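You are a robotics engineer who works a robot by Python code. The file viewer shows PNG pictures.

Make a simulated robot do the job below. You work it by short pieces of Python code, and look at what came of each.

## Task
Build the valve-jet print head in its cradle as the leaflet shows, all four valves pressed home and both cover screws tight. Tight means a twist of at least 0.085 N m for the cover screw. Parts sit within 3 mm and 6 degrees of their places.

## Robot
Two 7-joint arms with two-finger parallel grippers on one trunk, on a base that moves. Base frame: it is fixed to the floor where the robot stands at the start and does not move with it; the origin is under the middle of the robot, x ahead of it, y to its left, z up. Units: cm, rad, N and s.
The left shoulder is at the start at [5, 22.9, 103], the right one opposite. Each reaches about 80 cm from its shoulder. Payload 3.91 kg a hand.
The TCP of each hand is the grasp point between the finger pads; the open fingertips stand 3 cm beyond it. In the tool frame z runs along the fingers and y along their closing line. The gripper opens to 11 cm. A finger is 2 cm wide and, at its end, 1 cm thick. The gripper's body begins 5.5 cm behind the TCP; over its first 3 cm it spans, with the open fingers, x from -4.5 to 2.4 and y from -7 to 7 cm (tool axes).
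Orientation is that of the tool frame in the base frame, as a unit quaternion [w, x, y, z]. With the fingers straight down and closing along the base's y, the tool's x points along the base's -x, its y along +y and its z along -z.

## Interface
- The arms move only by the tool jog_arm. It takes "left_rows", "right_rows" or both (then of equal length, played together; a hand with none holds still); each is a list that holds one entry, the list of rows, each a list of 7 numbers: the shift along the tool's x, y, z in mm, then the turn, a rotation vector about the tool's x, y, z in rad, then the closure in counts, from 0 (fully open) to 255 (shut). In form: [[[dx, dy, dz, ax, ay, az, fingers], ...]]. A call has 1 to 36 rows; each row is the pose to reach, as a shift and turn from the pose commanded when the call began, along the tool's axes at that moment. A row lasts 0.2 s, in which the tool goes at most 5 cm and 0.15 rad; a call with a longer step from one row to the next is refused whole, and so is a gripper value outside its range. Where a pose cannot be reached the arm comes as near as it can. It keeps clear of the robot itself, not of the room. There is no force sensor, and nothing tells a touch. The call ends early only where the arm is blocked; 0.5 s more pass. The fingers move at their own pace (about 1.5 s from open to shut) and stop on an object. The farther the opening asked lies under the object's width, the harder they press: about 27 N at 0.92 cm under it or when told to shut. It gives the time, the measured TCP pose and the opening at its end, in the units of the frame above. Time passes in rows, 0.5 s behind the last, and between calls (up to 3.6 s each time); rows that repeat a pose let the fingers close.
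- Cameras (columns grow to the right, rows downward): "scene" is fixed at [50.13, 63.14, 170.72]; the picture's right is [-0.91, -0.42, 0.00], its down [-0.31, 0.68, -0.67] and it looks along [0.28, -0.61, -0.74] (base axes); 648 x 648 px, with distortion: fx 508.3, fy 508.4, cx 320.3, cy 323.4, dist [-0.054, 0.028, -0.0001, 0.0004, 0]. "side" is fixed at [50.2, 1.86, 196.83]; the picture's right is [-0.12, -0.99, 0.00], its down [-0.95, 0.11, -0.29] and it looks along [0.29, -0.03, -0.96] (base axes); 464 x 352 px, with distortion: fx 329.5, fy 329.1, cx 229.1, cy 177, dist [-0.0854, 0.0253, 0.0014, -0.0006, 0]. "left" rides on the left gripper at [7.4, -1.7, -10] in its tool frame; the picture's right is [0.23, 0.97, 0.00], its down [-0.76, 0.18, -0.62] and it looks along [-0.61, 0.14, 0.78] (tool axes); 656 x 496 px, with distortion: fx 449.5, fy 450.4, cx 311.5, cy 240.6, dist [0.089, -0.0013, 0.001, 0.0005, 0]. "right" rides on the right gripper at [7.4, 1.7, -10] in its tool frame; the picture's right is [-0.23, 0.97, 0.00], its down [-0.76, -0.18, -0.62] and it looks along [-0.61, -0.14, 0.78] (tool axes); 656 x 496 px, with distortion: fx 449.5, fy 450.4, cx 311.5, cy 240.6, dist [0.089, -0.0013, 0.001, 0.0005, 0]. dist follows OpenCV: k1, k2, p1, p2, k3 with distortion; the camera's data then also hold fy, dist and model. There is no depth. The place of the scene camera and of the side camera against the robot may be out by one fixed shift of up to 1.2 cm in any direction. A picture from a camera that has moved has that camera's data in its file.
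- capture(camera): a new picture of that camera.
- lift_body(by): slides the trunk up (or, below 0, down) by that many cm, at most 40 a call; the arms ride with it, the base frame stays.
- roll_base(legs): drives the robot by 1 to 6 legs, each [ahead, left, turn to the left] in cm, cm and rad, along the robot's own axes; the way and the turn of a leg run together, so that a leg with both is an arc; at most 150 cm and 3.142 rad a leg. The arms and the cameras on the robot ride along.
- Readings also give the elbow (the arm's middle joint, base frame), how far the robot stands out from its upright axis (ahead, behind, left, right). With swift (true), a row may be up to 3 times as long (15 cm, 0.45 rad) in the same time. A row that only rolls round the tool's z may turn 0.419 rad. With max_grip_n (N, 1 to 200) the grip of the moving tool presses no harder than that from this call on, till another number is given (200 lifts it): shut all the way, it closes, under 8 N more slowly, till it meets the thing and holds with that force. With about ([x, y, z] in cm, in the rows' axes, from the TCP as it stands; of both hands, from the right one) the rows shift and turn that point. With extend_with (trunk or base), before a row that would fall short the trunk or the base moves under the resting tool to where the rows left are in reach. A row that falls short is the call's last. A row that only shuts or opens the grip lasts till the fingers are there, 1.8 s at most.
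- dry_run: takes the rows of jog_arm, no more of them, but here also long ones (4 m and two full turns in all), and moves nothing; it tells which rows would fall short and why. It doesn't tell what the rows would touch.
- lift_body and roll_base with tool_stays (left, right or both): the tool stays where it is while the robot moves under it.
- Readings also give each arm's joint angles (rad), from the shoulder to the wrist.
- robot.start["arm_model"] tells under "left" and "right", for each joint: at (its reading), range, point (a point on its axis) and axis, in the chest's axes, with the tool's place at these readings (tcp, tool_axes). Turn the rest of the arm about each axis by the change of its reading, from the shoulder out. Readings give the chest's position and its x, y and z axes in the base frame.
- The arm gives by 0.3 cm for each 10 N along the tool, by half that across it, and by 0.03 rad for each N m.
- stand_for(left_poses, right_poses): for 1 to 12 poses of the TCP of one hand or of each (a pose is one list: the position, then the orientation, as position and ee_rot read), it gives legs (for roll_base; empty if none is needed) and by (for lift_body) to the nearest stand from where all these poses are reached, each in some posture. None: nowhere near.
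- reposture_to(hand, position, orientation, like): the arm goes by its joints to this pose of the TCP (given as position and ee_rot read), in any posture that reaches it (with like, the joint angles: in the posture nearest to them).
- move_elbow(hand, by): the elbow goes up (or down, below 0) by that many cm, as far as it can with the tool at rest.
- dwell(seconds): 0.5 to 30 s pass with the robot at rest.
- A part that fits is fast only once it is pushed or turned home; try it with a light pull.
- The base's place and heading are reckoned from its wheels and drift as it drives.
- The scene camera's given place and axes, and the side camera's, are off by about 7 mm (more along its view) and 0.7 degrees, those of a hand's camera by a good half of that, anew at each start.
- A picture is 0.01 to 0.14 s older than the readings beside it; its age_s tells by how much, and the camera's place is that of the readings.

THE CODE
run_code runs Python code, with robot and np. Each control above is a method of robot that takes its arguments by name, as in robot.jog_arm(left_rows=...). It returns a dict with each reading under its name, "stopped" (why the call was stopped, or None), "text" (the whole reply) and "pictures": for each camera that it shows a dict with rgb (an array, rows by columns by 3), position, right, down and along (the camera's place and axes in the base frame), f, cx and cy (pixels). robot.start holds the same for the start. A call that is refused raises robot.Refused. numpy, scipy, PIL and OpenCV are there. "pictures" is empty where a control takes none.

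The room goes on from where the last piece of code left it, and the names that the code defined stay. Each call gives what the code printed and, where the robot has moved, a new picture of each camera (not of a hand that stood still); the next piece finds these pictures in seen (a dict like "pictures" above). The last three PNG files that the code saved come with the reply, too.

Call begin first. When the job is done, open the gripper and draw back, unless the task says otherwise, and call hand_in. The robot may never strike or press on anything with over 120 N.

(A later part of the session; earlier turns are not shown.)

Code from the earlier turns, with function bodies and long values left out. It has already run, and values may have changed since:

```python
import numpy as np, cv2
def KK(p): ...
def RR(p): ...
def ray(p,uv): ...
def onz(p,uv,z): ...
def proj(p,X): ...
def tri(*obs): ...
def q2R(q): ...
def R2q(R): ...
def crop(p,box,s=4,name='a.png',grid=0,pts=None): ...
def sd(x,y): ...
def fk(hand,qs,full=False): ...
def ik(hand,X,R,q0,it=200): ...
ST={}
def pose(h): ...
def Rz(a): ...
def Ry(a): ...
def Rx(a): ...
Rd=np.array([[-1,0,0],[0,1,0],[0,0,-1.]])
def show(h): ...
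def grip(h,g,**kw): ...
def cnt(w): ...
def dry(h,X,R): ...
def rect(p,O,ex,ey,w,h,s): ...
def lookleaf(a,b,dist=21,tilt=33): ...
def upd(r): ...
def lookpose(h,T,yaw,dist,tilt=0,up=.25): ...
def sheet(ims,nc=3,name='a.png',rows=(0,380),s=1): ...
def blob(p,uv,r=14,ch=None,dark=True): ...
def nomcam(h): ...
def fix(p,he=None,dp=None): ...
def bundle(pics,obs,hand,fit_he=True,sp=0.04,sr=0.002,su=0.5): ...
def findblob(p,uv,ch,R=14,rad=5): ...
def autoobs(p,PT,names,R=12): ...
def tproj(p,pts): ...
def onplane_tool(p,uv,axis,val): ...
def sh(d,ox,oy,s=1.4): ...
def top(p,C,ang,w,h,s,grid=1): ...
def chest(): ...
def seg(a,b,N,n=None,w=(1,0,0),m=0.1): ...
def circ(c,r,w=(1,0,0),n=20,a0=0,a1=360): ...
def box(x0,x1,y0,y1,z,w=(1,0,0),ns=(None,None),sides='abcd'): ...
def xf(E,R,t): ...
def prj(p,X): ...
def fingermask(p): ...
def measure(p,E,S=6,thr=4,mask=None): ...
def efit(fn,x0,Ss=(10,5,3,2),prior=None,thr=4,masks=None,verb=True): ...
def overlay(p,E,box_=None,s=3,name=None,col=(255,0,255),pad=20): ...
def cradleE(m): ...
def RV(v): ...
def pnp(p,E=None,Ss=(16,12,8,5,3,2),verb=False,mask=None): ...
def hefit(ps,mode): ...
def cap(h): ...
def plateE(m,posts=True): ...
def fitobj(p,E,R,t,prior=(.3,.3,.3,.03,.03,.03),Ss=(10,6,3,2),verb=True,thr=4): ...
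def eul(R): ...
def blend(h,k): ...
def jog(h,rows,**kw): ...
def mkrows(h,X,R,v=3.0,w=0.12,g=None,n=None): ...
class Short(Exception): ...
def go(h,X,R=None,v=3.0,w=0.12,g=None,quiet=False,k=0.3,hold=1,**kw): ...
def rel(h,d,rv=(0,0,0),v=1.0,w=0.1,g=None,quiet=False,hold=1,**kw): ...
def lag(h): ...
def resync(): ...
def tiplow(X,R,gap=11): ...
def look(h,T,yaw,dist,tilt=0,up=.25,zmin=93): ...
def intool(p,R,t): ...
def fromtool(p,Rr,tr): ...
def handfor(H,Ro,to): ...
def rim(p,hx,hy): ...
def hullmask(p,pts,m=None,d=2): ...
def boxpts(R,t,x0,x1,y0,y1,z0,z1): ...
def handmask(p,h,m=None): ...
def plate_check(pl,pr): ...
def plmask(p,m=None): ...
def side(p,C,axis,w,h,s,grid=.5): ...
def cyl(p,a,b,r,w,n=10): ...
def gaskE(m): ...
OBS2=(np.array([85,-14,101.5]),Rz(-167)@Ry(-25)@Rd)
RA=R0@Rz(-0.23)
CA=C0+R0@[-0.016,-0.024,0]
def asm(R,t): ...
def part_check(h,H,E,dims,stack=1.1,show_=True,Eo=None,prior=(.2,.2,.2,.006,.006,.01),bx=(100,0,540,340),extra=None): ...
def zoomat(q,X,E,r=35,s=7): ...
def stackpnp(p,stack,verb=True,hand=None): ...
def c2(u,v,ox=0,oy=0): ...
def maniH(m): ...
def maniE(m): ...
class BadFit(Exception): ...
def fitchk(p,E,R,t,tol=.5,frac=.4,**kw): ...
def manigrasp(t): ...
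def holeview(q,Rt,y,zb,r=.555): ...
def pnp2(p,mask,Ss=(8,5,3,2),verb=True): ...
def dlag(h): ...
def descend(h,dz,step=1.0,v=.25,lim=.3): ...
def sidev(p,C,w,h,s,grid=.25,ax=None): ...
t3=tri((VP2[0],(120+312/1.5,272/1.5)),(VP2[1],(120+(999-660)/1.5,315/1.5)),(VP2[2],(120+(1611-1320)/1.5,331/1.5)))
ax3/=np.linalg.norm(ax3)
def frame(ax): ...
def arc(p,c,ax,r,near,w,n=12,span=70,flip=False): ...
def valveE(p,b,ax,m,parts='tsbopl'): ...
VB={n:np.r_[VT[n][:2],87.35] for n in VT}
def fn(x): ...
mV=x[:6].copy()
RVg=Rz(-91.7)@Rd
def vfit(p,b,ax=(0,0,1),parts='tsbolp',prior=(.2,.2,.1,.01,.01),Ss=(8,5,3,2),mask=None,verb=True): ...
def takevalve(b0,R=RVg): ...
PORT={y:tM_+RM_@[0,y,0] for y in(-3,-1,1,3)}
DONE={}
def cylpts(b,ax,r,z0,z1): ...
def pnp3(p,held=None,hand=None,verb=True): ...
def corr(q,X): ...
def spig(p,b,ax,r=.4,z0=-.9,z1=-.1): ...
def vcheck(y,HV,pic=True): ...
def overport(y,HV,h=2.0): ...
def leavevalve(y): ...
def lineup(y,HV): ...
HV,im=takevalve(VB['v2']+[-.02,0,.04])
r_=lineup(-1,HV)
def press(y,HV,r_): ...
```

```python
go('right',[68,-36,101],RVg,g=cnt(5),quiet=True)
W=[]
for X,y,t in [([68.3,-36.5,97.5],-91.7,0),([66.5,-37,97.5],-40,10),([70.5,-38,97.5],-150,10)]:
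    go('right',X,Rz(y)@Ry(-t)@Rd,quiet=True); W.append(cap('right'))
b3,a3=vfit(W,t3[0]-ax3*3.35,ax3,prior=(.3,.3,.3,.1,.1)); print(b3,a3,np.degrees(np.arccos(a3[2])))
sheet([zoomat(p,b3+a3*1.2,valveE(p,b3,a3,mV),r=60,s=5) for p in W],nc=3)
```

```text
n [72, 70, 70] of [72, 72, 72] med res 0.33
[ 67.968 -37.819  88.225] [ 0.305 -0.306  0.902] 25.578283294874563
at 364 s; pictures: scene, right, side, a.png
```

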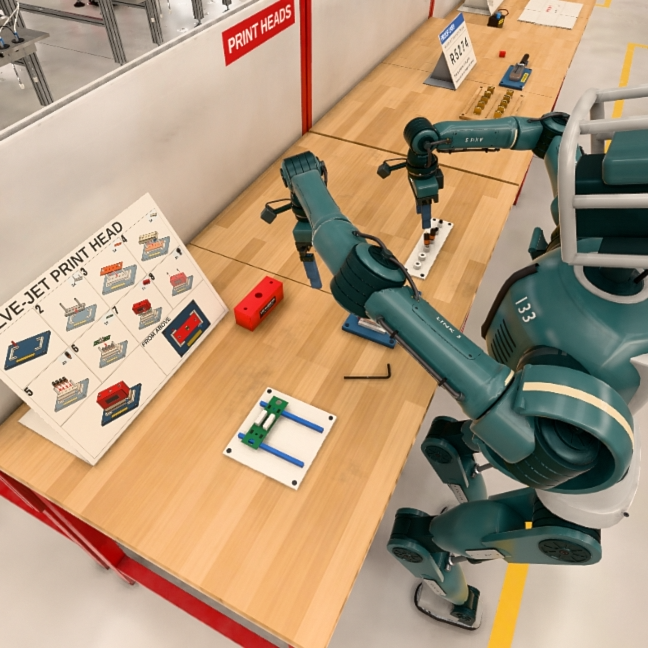

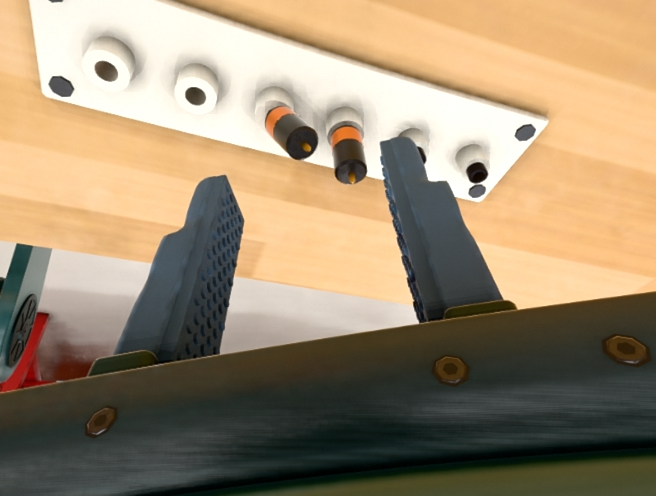

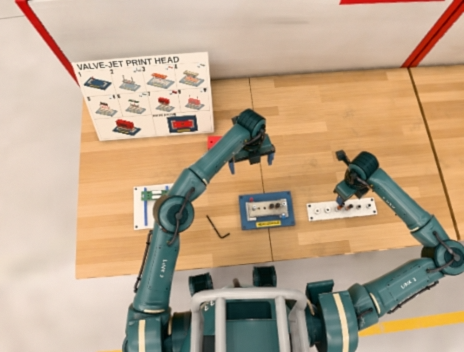

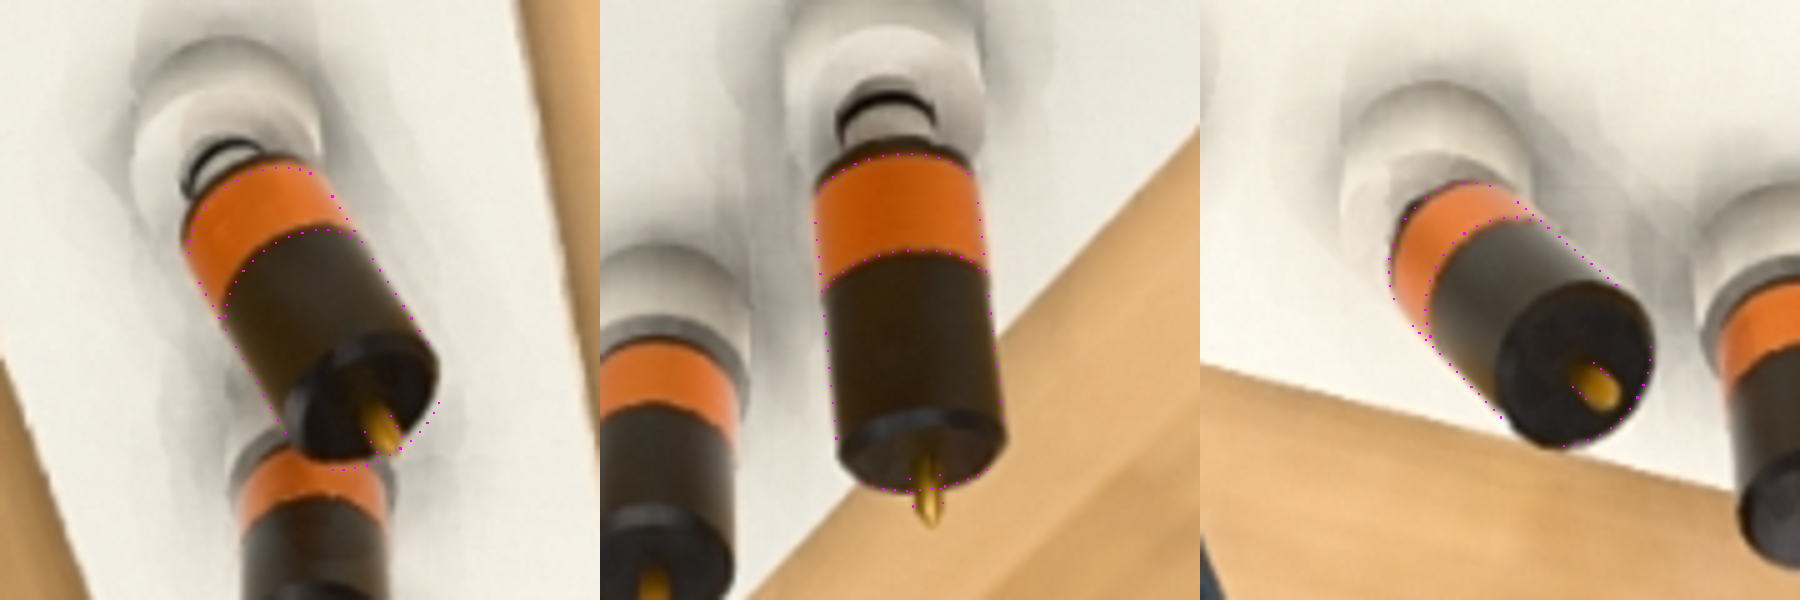

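```python
n_=np.cross([0,0,1],a3); R3=RV(n_/np.linalg.norm(n_)*np.arccos(a3[2]))@RVg
X3=b3+a3*4.05
pts=np.array([[x,s*y,z] for x in np.linspace(-1,1,5) for s in(-1,1) for y in np.linspace(1.5,3.0,4) for z in np.linspace(-4,3,29) if y<2.6 or z<.6])@R3.T+X3
k=pts[:,2]<91.2; print('clear of v4',np.linalg.norm(pts[k,:2]-VB['v4'][:2],axis=1).min()-.73,'lowest',pts[:,2].min())
go('right',X3+a3*5.5,R3,g=cnt(3.2),quiet=True)
go('right',X3+a3*2.6,R3,v=1)
p=cap('right'); b,ax=vfit(p,b3,a3,prior=(.15,.15,.05,.02,.02)); X,Rt=p['tcp']; print(b-b3,Rt.T@(b-X),Rt.T@ax)
zoomat(p,b+ax*1.2,valveE(p,b,ax,mV),r=70,s=5).save('a.png')
```

```text
clear of v4 0.8222149916374786 lowest 88.0908238829948
right [ 70.16 -39.87  94.25] rot [-18.905  17.126 -94.699] gap 3.16 q [ 1.628  1.358 -1.677  1.656 -1.168  1.721 -1.216] el [46.73, -52.69, 112.82]
n [68] of [72] med res 0.20
[ 0.12  -0.049 -0.009] [ 0.067 -0.035  6.668] [ 0.018  0.006 -1.   ]
at 367 s; pictures: scene, right, side, a.png
```

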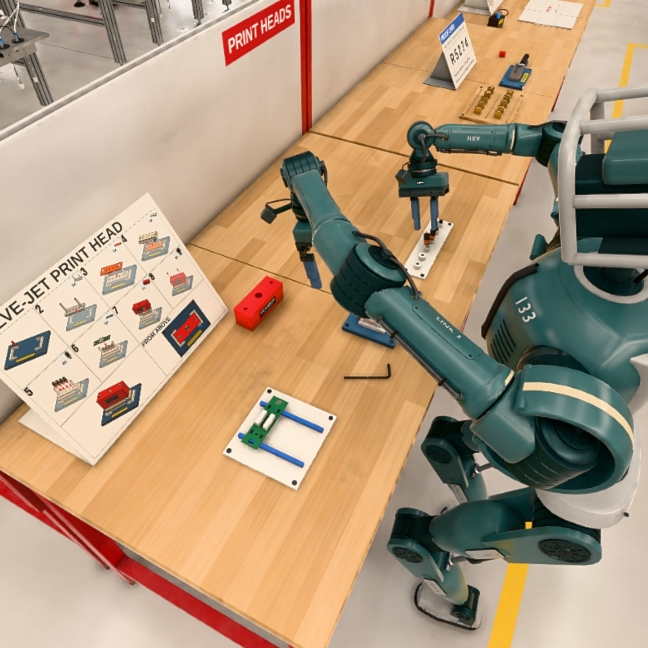

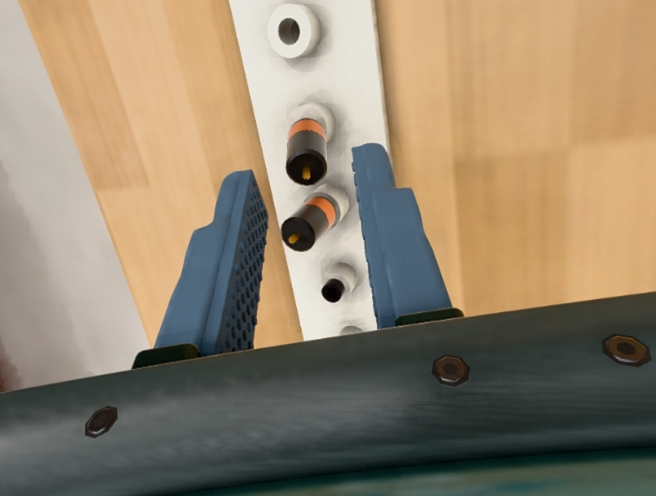

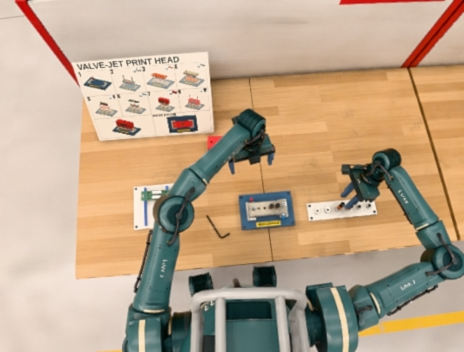

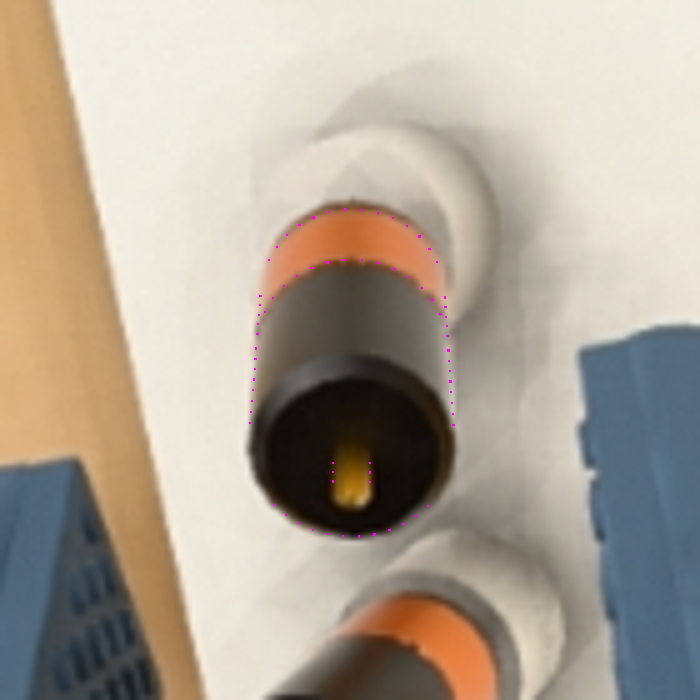

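```python
o=Rt.T@(b+ax*1.9-X)
rel('right',Rt@[o[0],o[1]-.02,2.6],v=.6)
p=cap('right'); b,ax=vfit(p,b,ax,prior=(.1,.1,.05,.02,.02)); X,Rt=p['tcp']; o=Rt.T@(b+ax*1.9-X); print(o,Rt.T@ax)
assert np.abs(o[:2]).max()<.2
if abs(o[1]-.02)>.04: rel('right',Rt@[0,o[1]-.02,0],quiet=True)
grip('right',255)
rel('right',a3*1.5,v=.3); rel('right',[0,0,4],v=1.5,quiet=True)
go('right',[69,-37,101.5],RVg)
p=cap('right'); X,Rt=p['tcp']; b,ax=vfit(p,X+Rt@[0,0,4.05],-Rt[:,2],parts='tblp',prior=(.15,.1,.15,.03,.02),mask=[np.zeros((496,656),np.uint8)])
HV=(Rt.T@(b-X),Rt.T@ax); print('in tool',HV)
zoomat(p,b+ax*1.2,valveE(p,b,ax,mV),r=70,s=5).save('a.png')
```

```text
right at [ 69.35 -39.03  91.88] meas-cmd [ 0.118 -0.06  -0.044] [-0.1  -0.18 -0.1 ] gap 3.16
n [69] of [72] med res 0.14
[ 0.046 -0.015  2.248] [ 0.015  0.007 -1.   ]
right gap 1.38
right at [ 69.73 -39.39  93.23] meas-cmd [ 0.041  0.038 -0.047] [-0.1  -0.18 -0.1 ] gap 1.38
right [ 68.97 -36.82 101.45] rot [  0.085  -0.242 -91.783] gap 1.38 q [ 1.768  1.422 -1.527  2.056 -1.435  1.77  -0.885] el [44.35, -53.0, 114.31]
n [43] of [46] med res 0.10
in tool (array([-0.109,  0.008,  4.143]), array([ 0.016,  0.009, -1.   ]))
at 374 s; pictures: scene, right, side, a.png
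```

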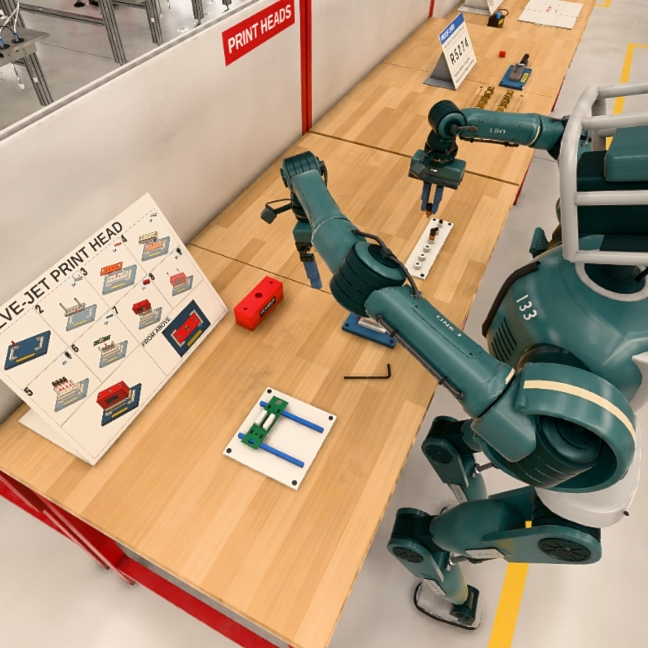

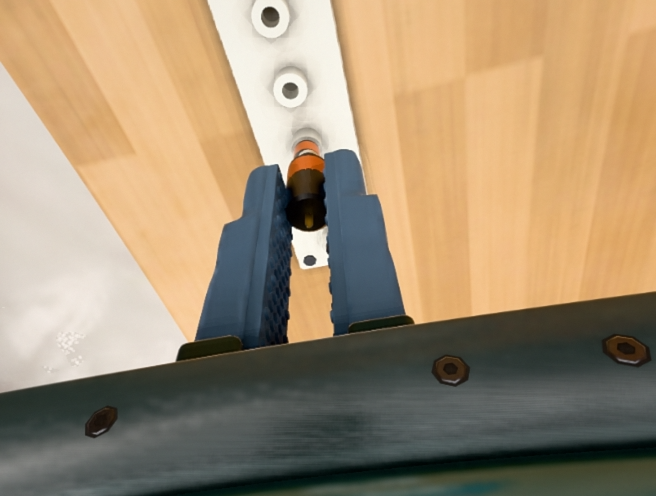

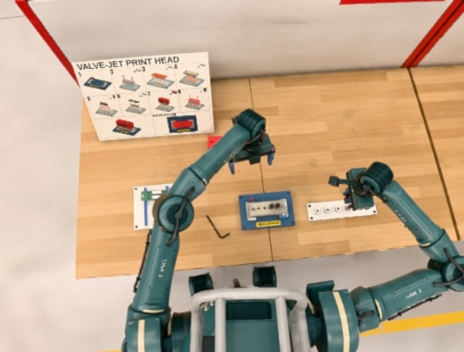

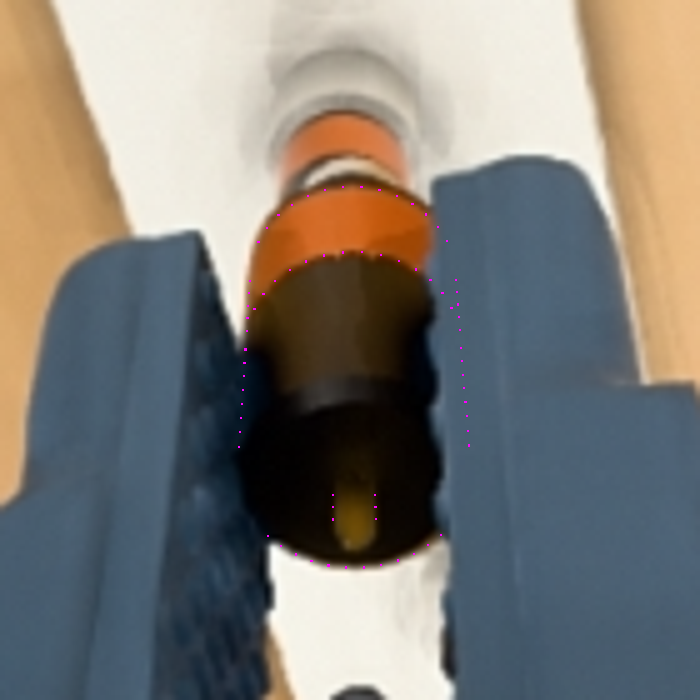

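```python
r_=lineup(1,HV)
```

```text
right [ 70.28 -12.36  96.58] rot [  0.229   0.895 -91.781] gap 1.38 q [ 1.688  0.724 -1.616  2.094 -1.482  1.538 -0.164] el [62.34, -41.87, 116.03]
n [68, 18] of [188, 64] med res 0.19
n [77, 32] of [188, 64] med res 0.16
dx [ 0.045 -0.076 -0.31 ] [ 0.18   0.077 -0.02 ]
by hand cam [-0.113 -0.055  2.219] [0.19  0.029]
n [44, 6] of [46, 24] med res 0.18
both: body [-0.131 -0.125  2.061] spigot end [-0.125 -0.114  1.161] [-0.455 -0.69 ]
n [60, 9] of [188, 64] med res 0.17
n [76, 16] of [188, 64] med res 0.13
dx [ 0.032 -0.06  -0.296] [ 0.195  0.076 -0.005]
by hand cam [0.147 0.048 1.325] [ 0.195 -0.05 ]
n [45, 6] of [46, 24] med res 0.16
both: body [ 0.108 -0.019  1.163] spigot end [ 0.107 -0.009  0.264] [ 0.044 -0.605]
at 379 s; pictures: scene, right, side, a.png
```

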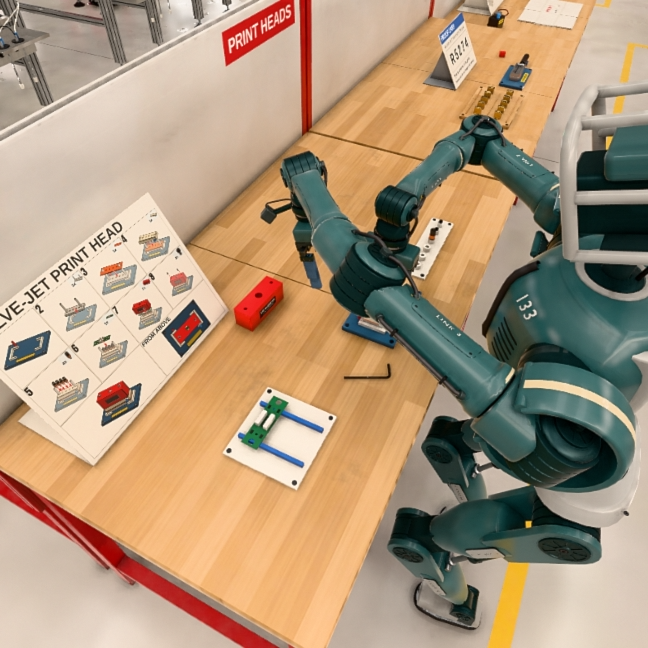

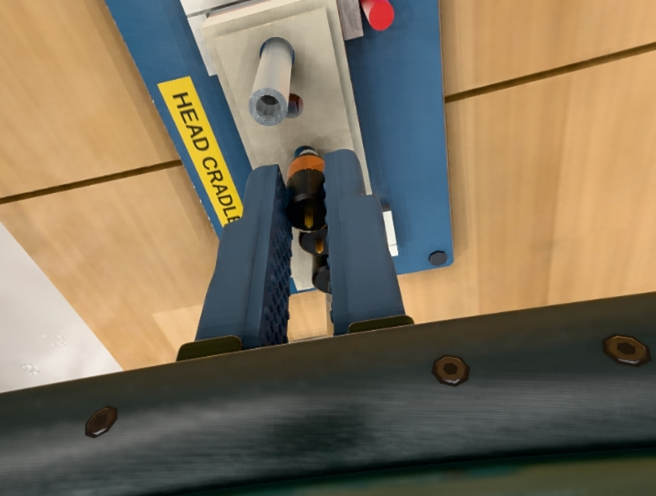

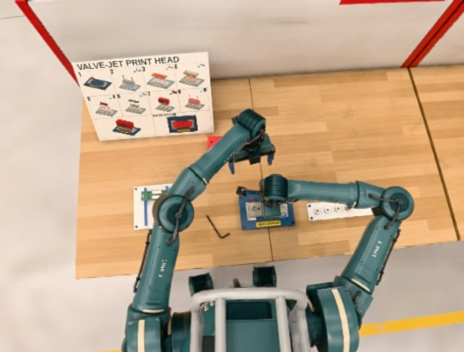

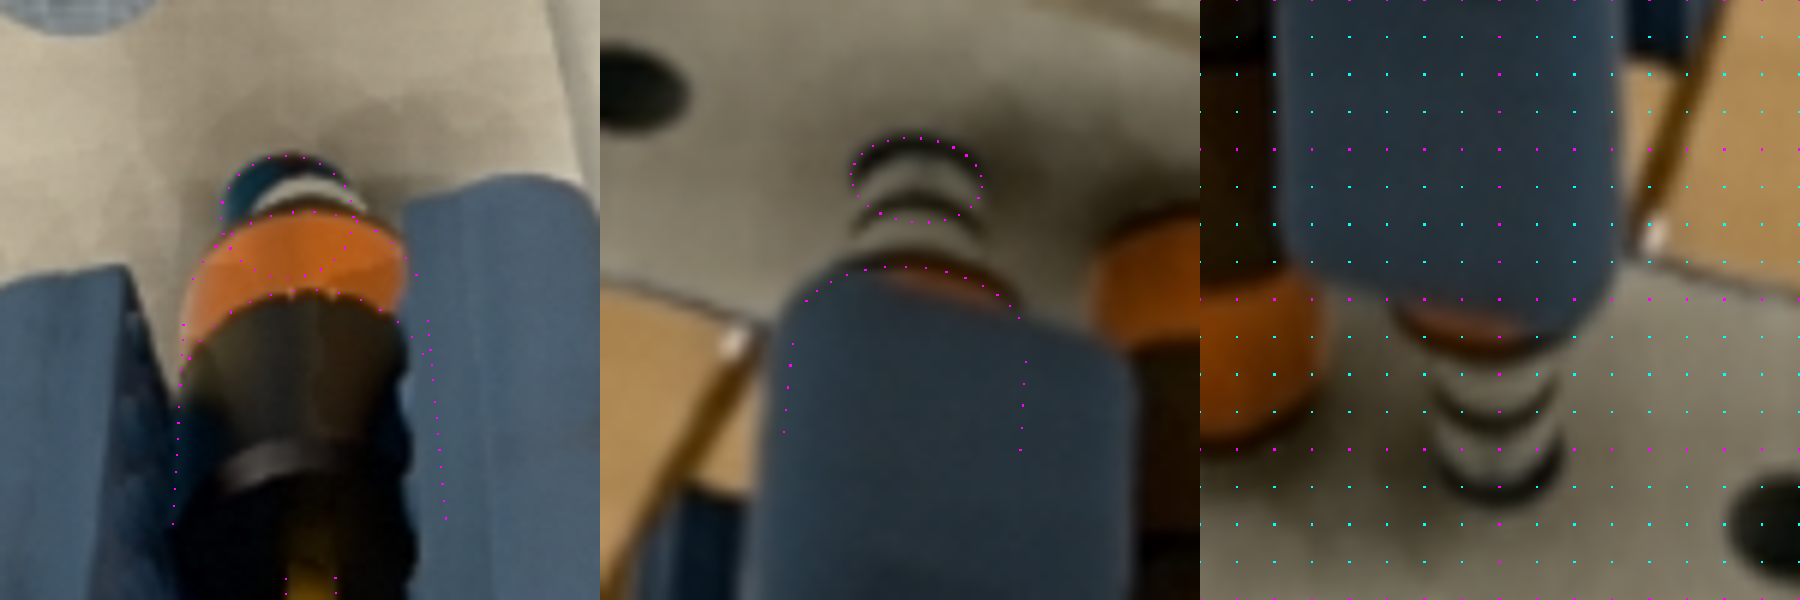

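```python
def settle(y,HV,r_):
    for i in range(4):
        d=r_[0]-r_[1]*.9-PORT[y]
        if np.abs(d[:2]).max()<.05: break
        rel('right',[-d[0]*.7,-d[1]*.7,0],quiet=True); r_=vcheck(y,HV,False)
    return r_
r_=settle(1,HV,r_)
if press(1,HV,r_): leavevalve(1).save('a.png')
```

```text
n [63, 9] of [188, 64] med res 0.15
n [76, 17] of [188, 64] med res 0.13
dx [ 0.101 -0.078 -0.228] [ 0.197  0.077 -0.   ]
by hand cam [0.014 0.072 1.317] [ 0.184 -0.057]
n [45, 7] of [46, 24] med res 0.16
both: body [-0.025  0.002  1.158] spigot end [-0.027  0.009  0.259] [ 0.146 -0.485]
right at [ 70.53 -12.39  95.35] meas-cmd [ 0.138 -0.09   0.298] [-0.09 -0.04 -0.2 ] gap 1.38
right at [ 70.46 -12.36  95.03] meas-cmd [ 0.068 -0.06   0.478] [ 0.23 -0.05 -0.04] gap 1.38
n [62, 9] of [188, 64] med res 0.14
n [75, 16] of [188, 64] med res 0.14
dx [ 0.07  -0.079 -0.308] [ 0.174  0.095 -0.01 ]
by hand cam [0.031 0.063 0.671] [ 0.054 -0.191]
n [42, 5] of [46, 24] med res 0.17
both: body [-0.007 -0.005  0.504] spigot end [-0.007  0.011 -0.395] [-0.031 -0.98 ]
right at [ 70.45 -12.31  94.77] meas-cmd [ 0.058 -0.01   0.518] [ 0.07 -0.21 -0.04] gap 1.38
right at [ 70.48 -12.37  94.48] meas-cmd [ 0.088 -0.07   0.528] [ 0.07 -0.21 -0.04] gap 1.38
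right at [ 70.48 -12.38  94.47] meas-cmd [ 0.088 -0.08   0.818] [ 0.07 -0.21 -0.04] gap 1.38
n [62, 9] of [188, 64] med res 0.15
n [75, 16] of [188, 64] med res 0.14
dx [ 0.036 -0.167 -0.272] [ 0.164  0.065 -0.061]
by hand cam [0.044 0.081 0.183] [-0.15  -0.145]
n [39, 1] of [46, 24] med res 0.20
both: body [0.008 0.019 0.048] spigot end [ 0.011  0.029 -0.852] [-0.202 -0.677]
right gap 3.06
n [63, 10] of [188, 64] med res 0.08
n [76, 16] of [188, 64] med res 0.15
n [59, 72] of [72, 72] med res 0.20
seated [0.003 0.006 0.03 ] [-0.881 -0.978]
at 389 s; pictures: scene, right, side, a.png
```

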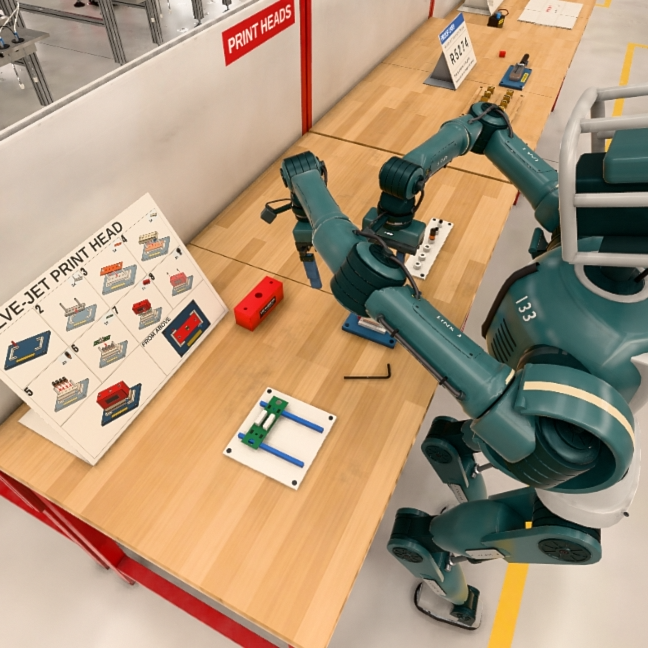

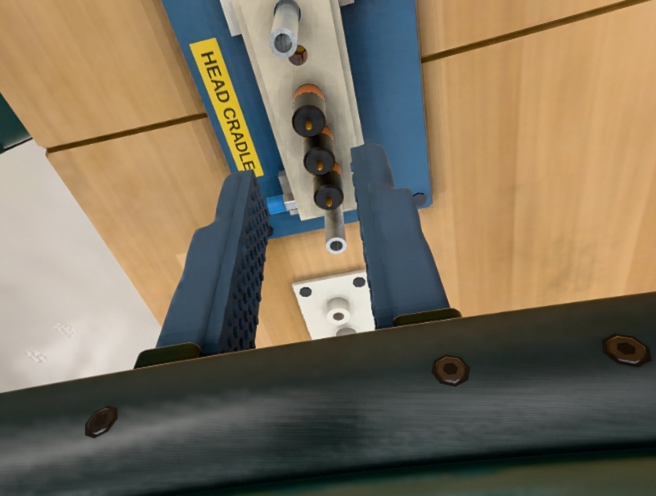

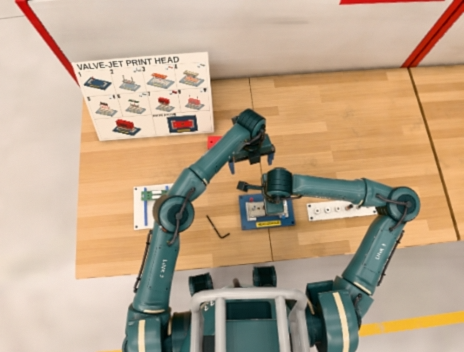

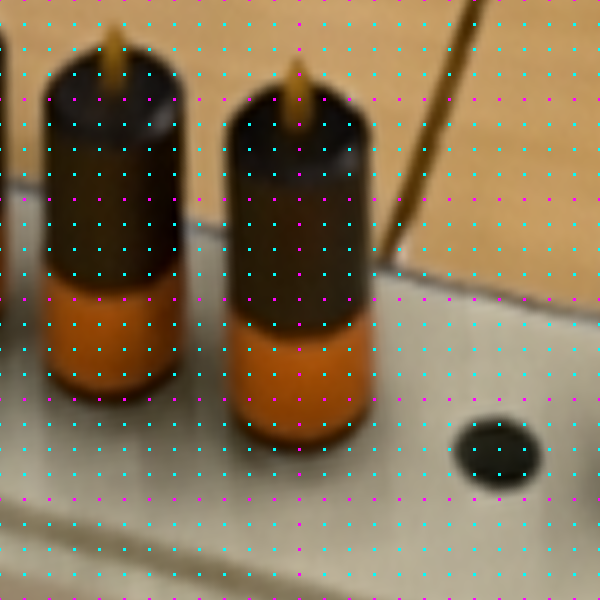

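```python
import inspect
def vcheck(y,HV,pic=True):
    pr=cap('right'); pl=cap('left'); X,Rt=pr['tcp']; b=X+Rt@HV[0]; ax=Rt@HV[1]
    qr=pnp3(pr,(b,ax)); b=corr(qr,b); ql=pnp3(pl,(b,ax),'right'); print('dx',qr['dx'][:3],ql['dx'][:3])
    print('by hand cam',RA.T@(b-PORT[y]),np.degrees(ax[:2]))
    mk=hullmask(qr,cylpts(CA+RA@[0,4.7,0],[0,0,1],.55,3.1,7.45),np.zeros((496,656),np.uint8))
    ml=fingermask(pl); Xr=corr(qr,X); g=ST['right_finger_gap']/2
    s=np.sign((pl['position']-Xr)@Rt[:,1]); ml=hullmask(ql,boxpts(Rt,Xr,-1.02,1.02,s*g,s*(g+1.05),-5,2.95),ml,d=1)
    F=frame(ax)
    def un(x):
        a=F@np.array([x[3],x[4],1.]); a/=np.linalg.norm(a); return b+x[:3]+1.5*(F[:,2]-a),a
    x=efit(lambda x:[(qr,valveE(qr,*un(x),mV,'tblp')),(ql,valveE(ql,*un(x),mV,'ol'))],np.zeros(5),Ss=(4,3,2),prior=(.05,.05,.05,.005,.005),masks=[mk,ml])
    b2,a2=un(x); d=RA.T@(b2-a2*0.9-PORT[y]); print('both: body',RA.T@(b2-PORT[y]),'spigot end',d,np.degrees(a2[:2]))
    if pic:
        Eh=xf(circ((0,0,0),.42,n=24),np.eye(3),PORT[y])
        sheet([zoomat(qr,b2,np.vstack([valveE(qr,b2,a2,mV),Eh]),r=50,s=6),zoomat(ql,b2,np.vstack([valveE(ql,b2,a2,mV,'ol'),Eh]),r=30,s=10),sidev(ql,PORT[y]+[0,0,1],4,4,150)],nc=3)
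    return b2,a2,qr,ql
go('right',[67.8,-41,101.5],RVg,quiet=True)
HV,im=takevalve(VB['v4']+[0,0.03,.04])
r_=lineup(3,HV); r_=settle(3,HV,r_); r_=vcheck(3,HV)
```

```text
n [70] of [72] med res 0.23
right at [ 67.83 -41.33  91.69] meas-cmd [ 0.082 -0.028 -0.021] [ 0.08  0.08 -0.08] gap 3.06
n [70] of [72] med res 0.21
in tool before [ 0.135 -0.021  4.056]
right gap 1.36
right at [ 67.82 -41.26  93.68] meas-cmd [ 0.088 -0.093 -0.032] [-0.    0.   -0.08] gap 1.36
n [43] of [46] med res 0.11
in tool (array([-0.014,  0.011,  4.048]), array([ 0.004,  0.004, -1.   ]))
right [ 70.24 -10.63  96.48] rot [  0.404   0.087 -91.782] gap 1.36 q [ 1.614  0.651 -1.522  2.063 -1.511  1.618 -0.119] el [64.05, -40.07, 113.98]
n [86, 3] of [188, 64] med res 0.13
n [76, 16] of [188, 64] med res 0.17
dx [ 0.007 -0.033 -0.305] [ 0.17  -0.018  0.068]
by hand cam [-0.057 -0.11   2.237] [-0.231  0.102]
n [30, 0] of [46, 24] med res 0.21
both: body [-0.072 -0.11   2.213] spigot end [-0.071 -0.112  1.313] [-0.094  0.125]
n [73, 0] of [188, 64] med res 0.11
n [70, 0] of [188, 64] med res 0.12
dx [-0.033 -0.011 -0.189] [ 0.154 -0.005  0.114]
by hand cam [ 0.026 -0.109  1.193] [-0.139  0.103]
n [28, 0] of [46, 24] med res 0.22
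both: body [-0.004 -0.103  1.189] spigot end [-0.013 -0.105  0.289] [0.562 0.05 ]
n [78, 0] of [188, 64] med res 0.31
n [70, 0] of [188, 64] med res 0.11
dx [ 0.116 -0.067 -0.287] [ 0.151 -0.005  0.11 ]
by hand cam [ 0.001 -0.071  1.249] [-0.18   0.141]
n [26, 0] of [46, 24] med res 0.20
both: body [-0.045 -0.066  1.285] spigot end [-0.042 -0.067  0.385] [-0.231  0.05 ]
n [71, 0] of [188, 64] med res 0.07
n [70, 0] of [188, 64] med res 0.12
dx [ 0.056  0.041 -0.186] [ 0.149 -0.004  0.112]
by hand cam [0.071 0.018 1.177] [-0.157  0.128]
n [28, 0] of [46, 24] med res 0.18
both: body [0.047 0.024 1.173] spigot end [0.04  0.023 0.273] [0.463 0.054]
n [71, 0] of [188, 64] med res 0.09
n [70, 0] of [188, 64] med res 0.12
dx [ 0.056  0.042 -0.183] [ 0.152 -0.003  0.117]
by hand cam [0.071 0.017 1.175] [-0.157  0.128]
n [28, 0] of [46, 24] med res 0.21
both: body [0.041 0.026 1.172] spigot end [0.033 0.024 0.272] [0.567 0.053]
at 405 s; pictures: scene, right, side, a.png
```

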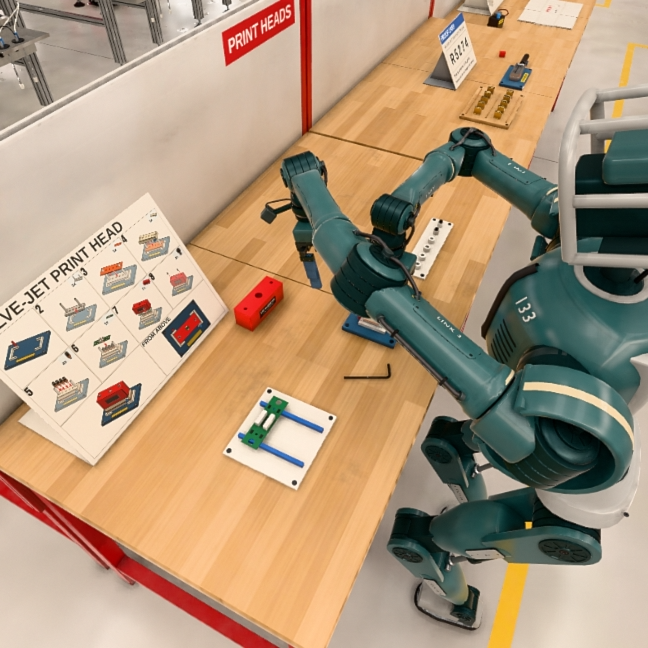

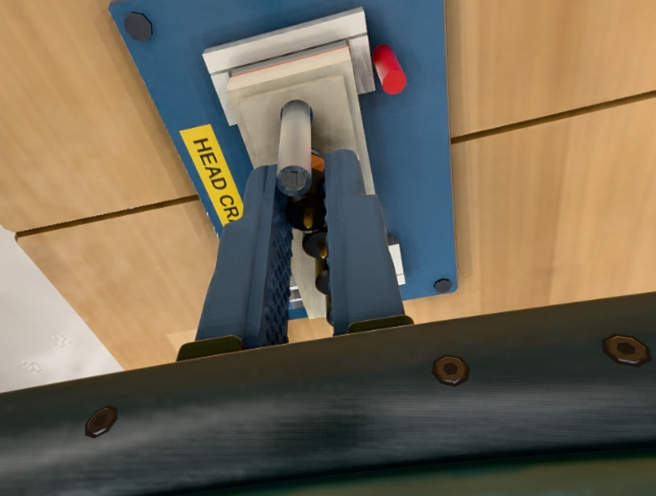

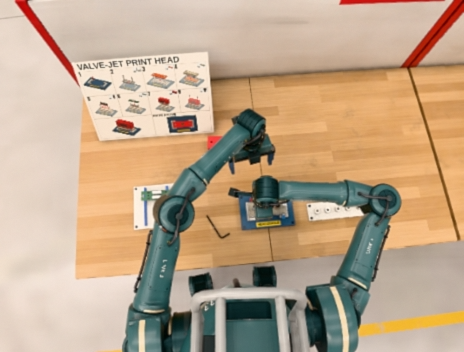

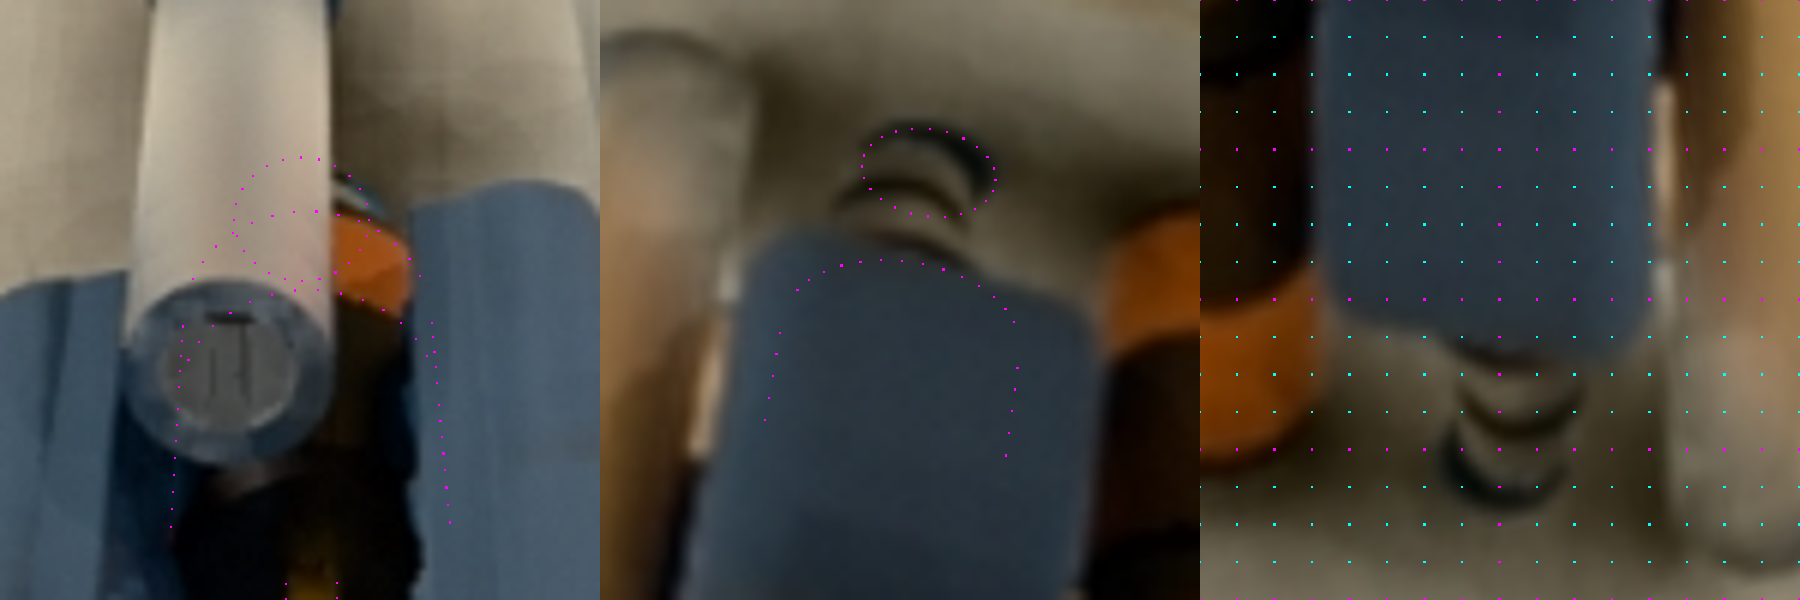

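```python
def postoff(q,y):
    c=CA+RA@[0,y,7.41]
    x=efit(lambda x:[(q,cyl(q,c+[x[0],0,-3.6],c+[x[0],0,-.6],x[1],(1,1,1),20))],[0,.5],Ss=(6,3,2),masks=[np.zeros((496,656),np.uint8)])
    return x
print(postoff(r_[2],4.7))
rel('right',[-0.03,-0.10,0],quiet=True)
r_=vcheck(3,HV); print(postoff(r_[2],4.7))
```

```text
n [40] of [40] med res 0.09
[0.107 0.483]
n [73, 0] of [188, 64] med res 0.12
n [71, 0] of [188, 64] med res 0.12
dx [ 0.064  0.015 -0.193] [ 0.156 -0.005  0.116]
by hand cam [ 0.024 -0.099  1.16 ] [-0.219  0.179]
n [28, 0] of [46, 24] med res 0.19
both: body [-0.007 -0.094  1.157] spigot end [-0.016 -0.096  0.257] [0.575 0.117]
n [40] of [40] med res 0.15
[0.106 0.484]
at 405 s; pictures: scene, side, a.png
```

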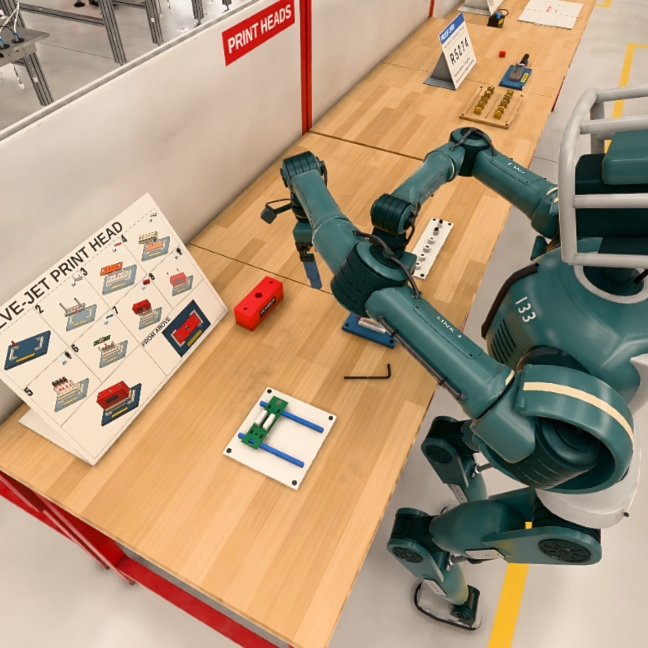

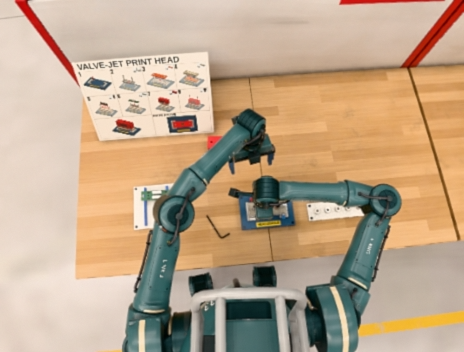

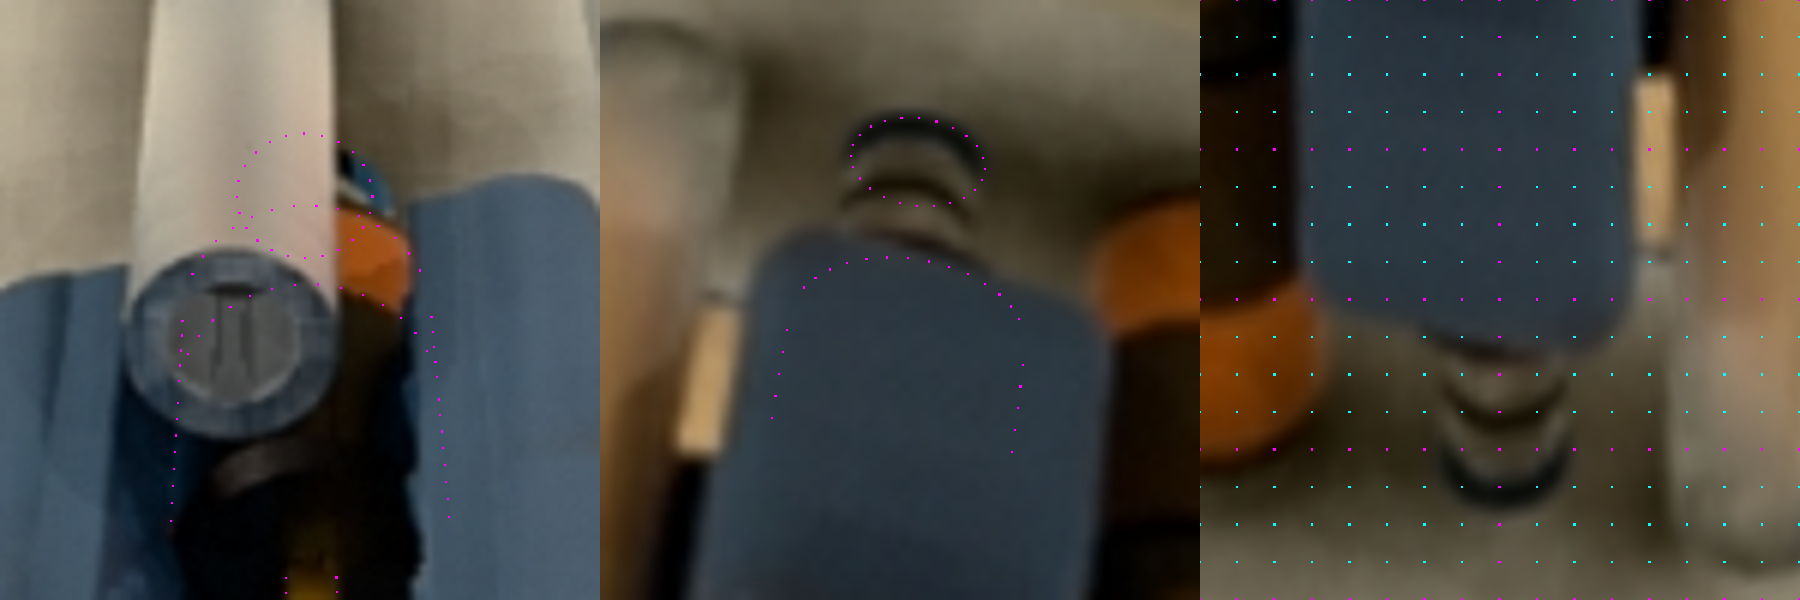

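```python
r2=(PORT[3]+np.array([-0.075,0,1.16]),np.array([0,0,1.]))
if press(3,HV,r2): leavevalve(3).save('a.png')
```

```text
right at [ 70.45 -10.36  95.01] meas-cmd [-0.054  0.034  0.209] [-0.11 -0.11 -0.06] gap 1.36
right at [ 70.53 -10.37  94.79] meas-cmd [0.026 0.024 0.489] [-0.03 -0.19 -0.06] gap 1.36
n [86, 0] of [188, 64] med res 0.12
n [73, 0] of [188, 64] med res 0.12
dx [ 0.078 -0.078 -0.293] [0.163 0.007 0.087]
by hand cam [0.082 0.105 0.577] [-0.284  0.046]
n [22, 0] of [46, 24] med res 0.17
both: body [0.07  0.109 0.567] spigot end [ 0.073  0.109 -0.333] [-0.18   0.023]
right at [ 70.57 -10.28  94.6 ] meas-cmd [0.066 0.114 0.599] [-0.03 -0.19 -0.06] gap 1.36
right at [ 70.46 -10.34  94.45] meas-cmd [-0.044  0.054  0.749] [-0.03 -0.19  0.1 ] gap 1.36
right at [ 70.46 -10.35  94.44] meas-cmd [-0.044  0.044  1.039] [ 0.13 -0.19  0.1 ] gap 1.36
n [86, 0] of [188, 64] med res 0.09
n [75, 0] of [188, 64] med res 0.13
dx [ 0.014 -0.085 -0.237] [ 0.21   0.076 -0.045]
by hand cam [0.094 0.11  0.097] [-0.362 -0.084]
n [23, 0] of [46, 24] med res 0.19
both: body [0.078 0.111 0.08 ] spigot end [ 0.08   0.113 -0.82 ] [-0.152 -0.068]
right gap 3.07
n [75, 0] of [188, 64] med res 0.06
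n [77, 0] of [188, 64] med res 0.10
n [48, 72] of [72, 72] med res 0.19
seated [0.076 0.066 0.075] [-0.377 -0.119]
at 415 s; pictures: scene, right, side, a.png
```

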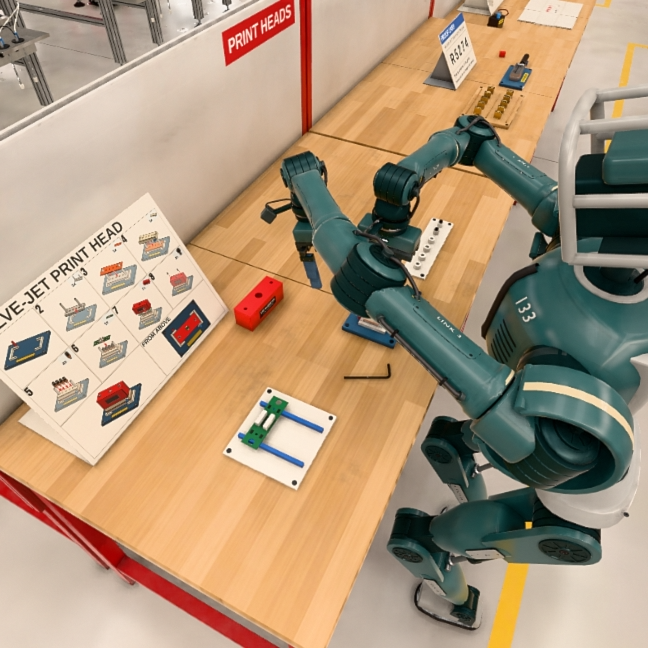

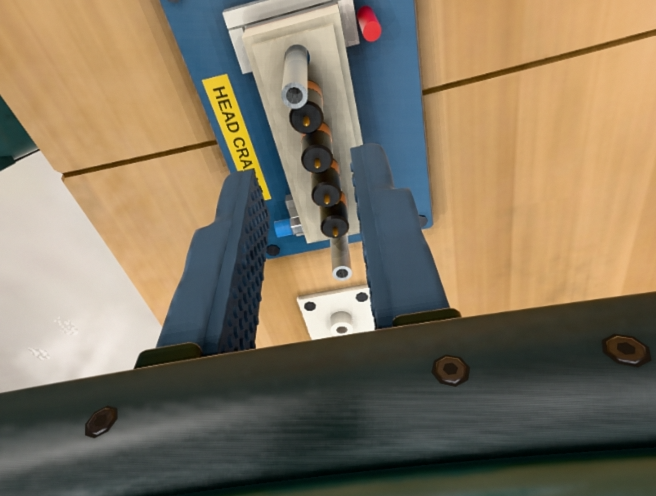

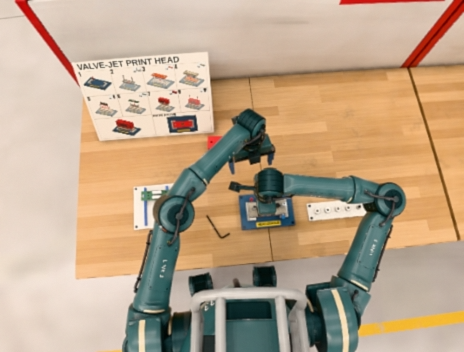

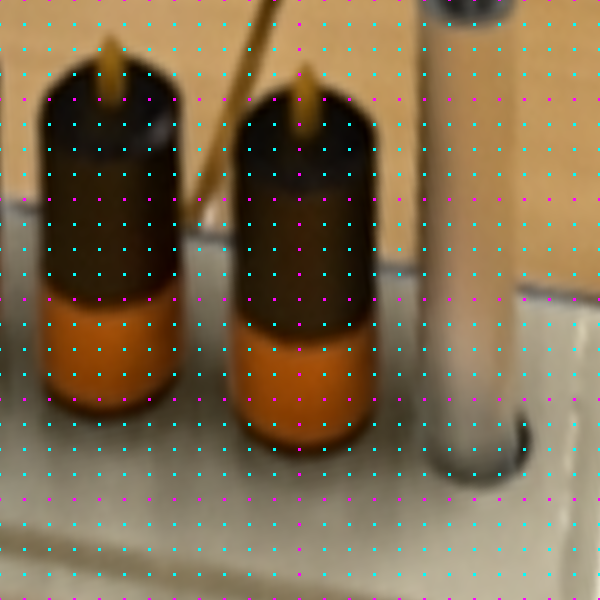

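```python
go('left',[80,8,106],Rz(150)@Rd,quiet=True); go('left',[79,20,104],Rz(88.4)@Rd,quiet=True)
go('right',[70,-14,103],RVg,g=0,quiet=True); qa=stackpnp(cap('right'),6.6)
go('right',[72,-12,102.5],Rz(-150)@Rd,quiet=True); qb=stackpnp(cap('right'),6.6)
go('right',[82,-14,101],Rz(-167)@Ry(-25)@Rd,quiet=True); qc=stackpnp(cap('right'),6.6)
go('right',[80.5,-14,95.5],Rz(-167)@Ry(-40)@Rd,quiet=True); qd=stackpnp(cap('right'),6.6)
for y in PORT:
    b,ax=vfit([qb,qc,qd],PORT[y],parts='sbolp',prior=(.1,.1,.2,.01,.01),Ss=(4,3,2)); print(y,RA.T@(b-CA),np.degrees(ax[:2]))
sheet([side(qd,CA+[0,0,4.5],RA[:,1],13,7,100),side(qc,CA+[0,0,4.5],RA[:,1],13,7,100)],nc=1)
go('right',*OBS2,quiet=True)
```

```text
n [86] of [188] med res 0.07
n [57] of [188] med res 0.13
n [64] of [188] med res 0.15
n [52] of [188] med res 0.16
n [55, 58, 58] of [60, 60, 60] med res 0.14
-3 [ 0.146 -2.869  3.237] [0.257 0.037]
n [52, 59, 56] of [60, 60, 60] med res 0.14
-1 [ 0.132 -0.876  3.235] [ 0.473 -0.104]
n [52, 60, 53] of [60, 60, 60] med res 0.15
1 [0.126 1.109 3.238] [ 0.202 -0.42 ]
n [50, 59, 58] of [60, 60, 60] med res 0.13
3 [0.116 3.093 3.236] [0.558 0.472]
at 427 s; pictures: scene, right, left, side, a.png
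```

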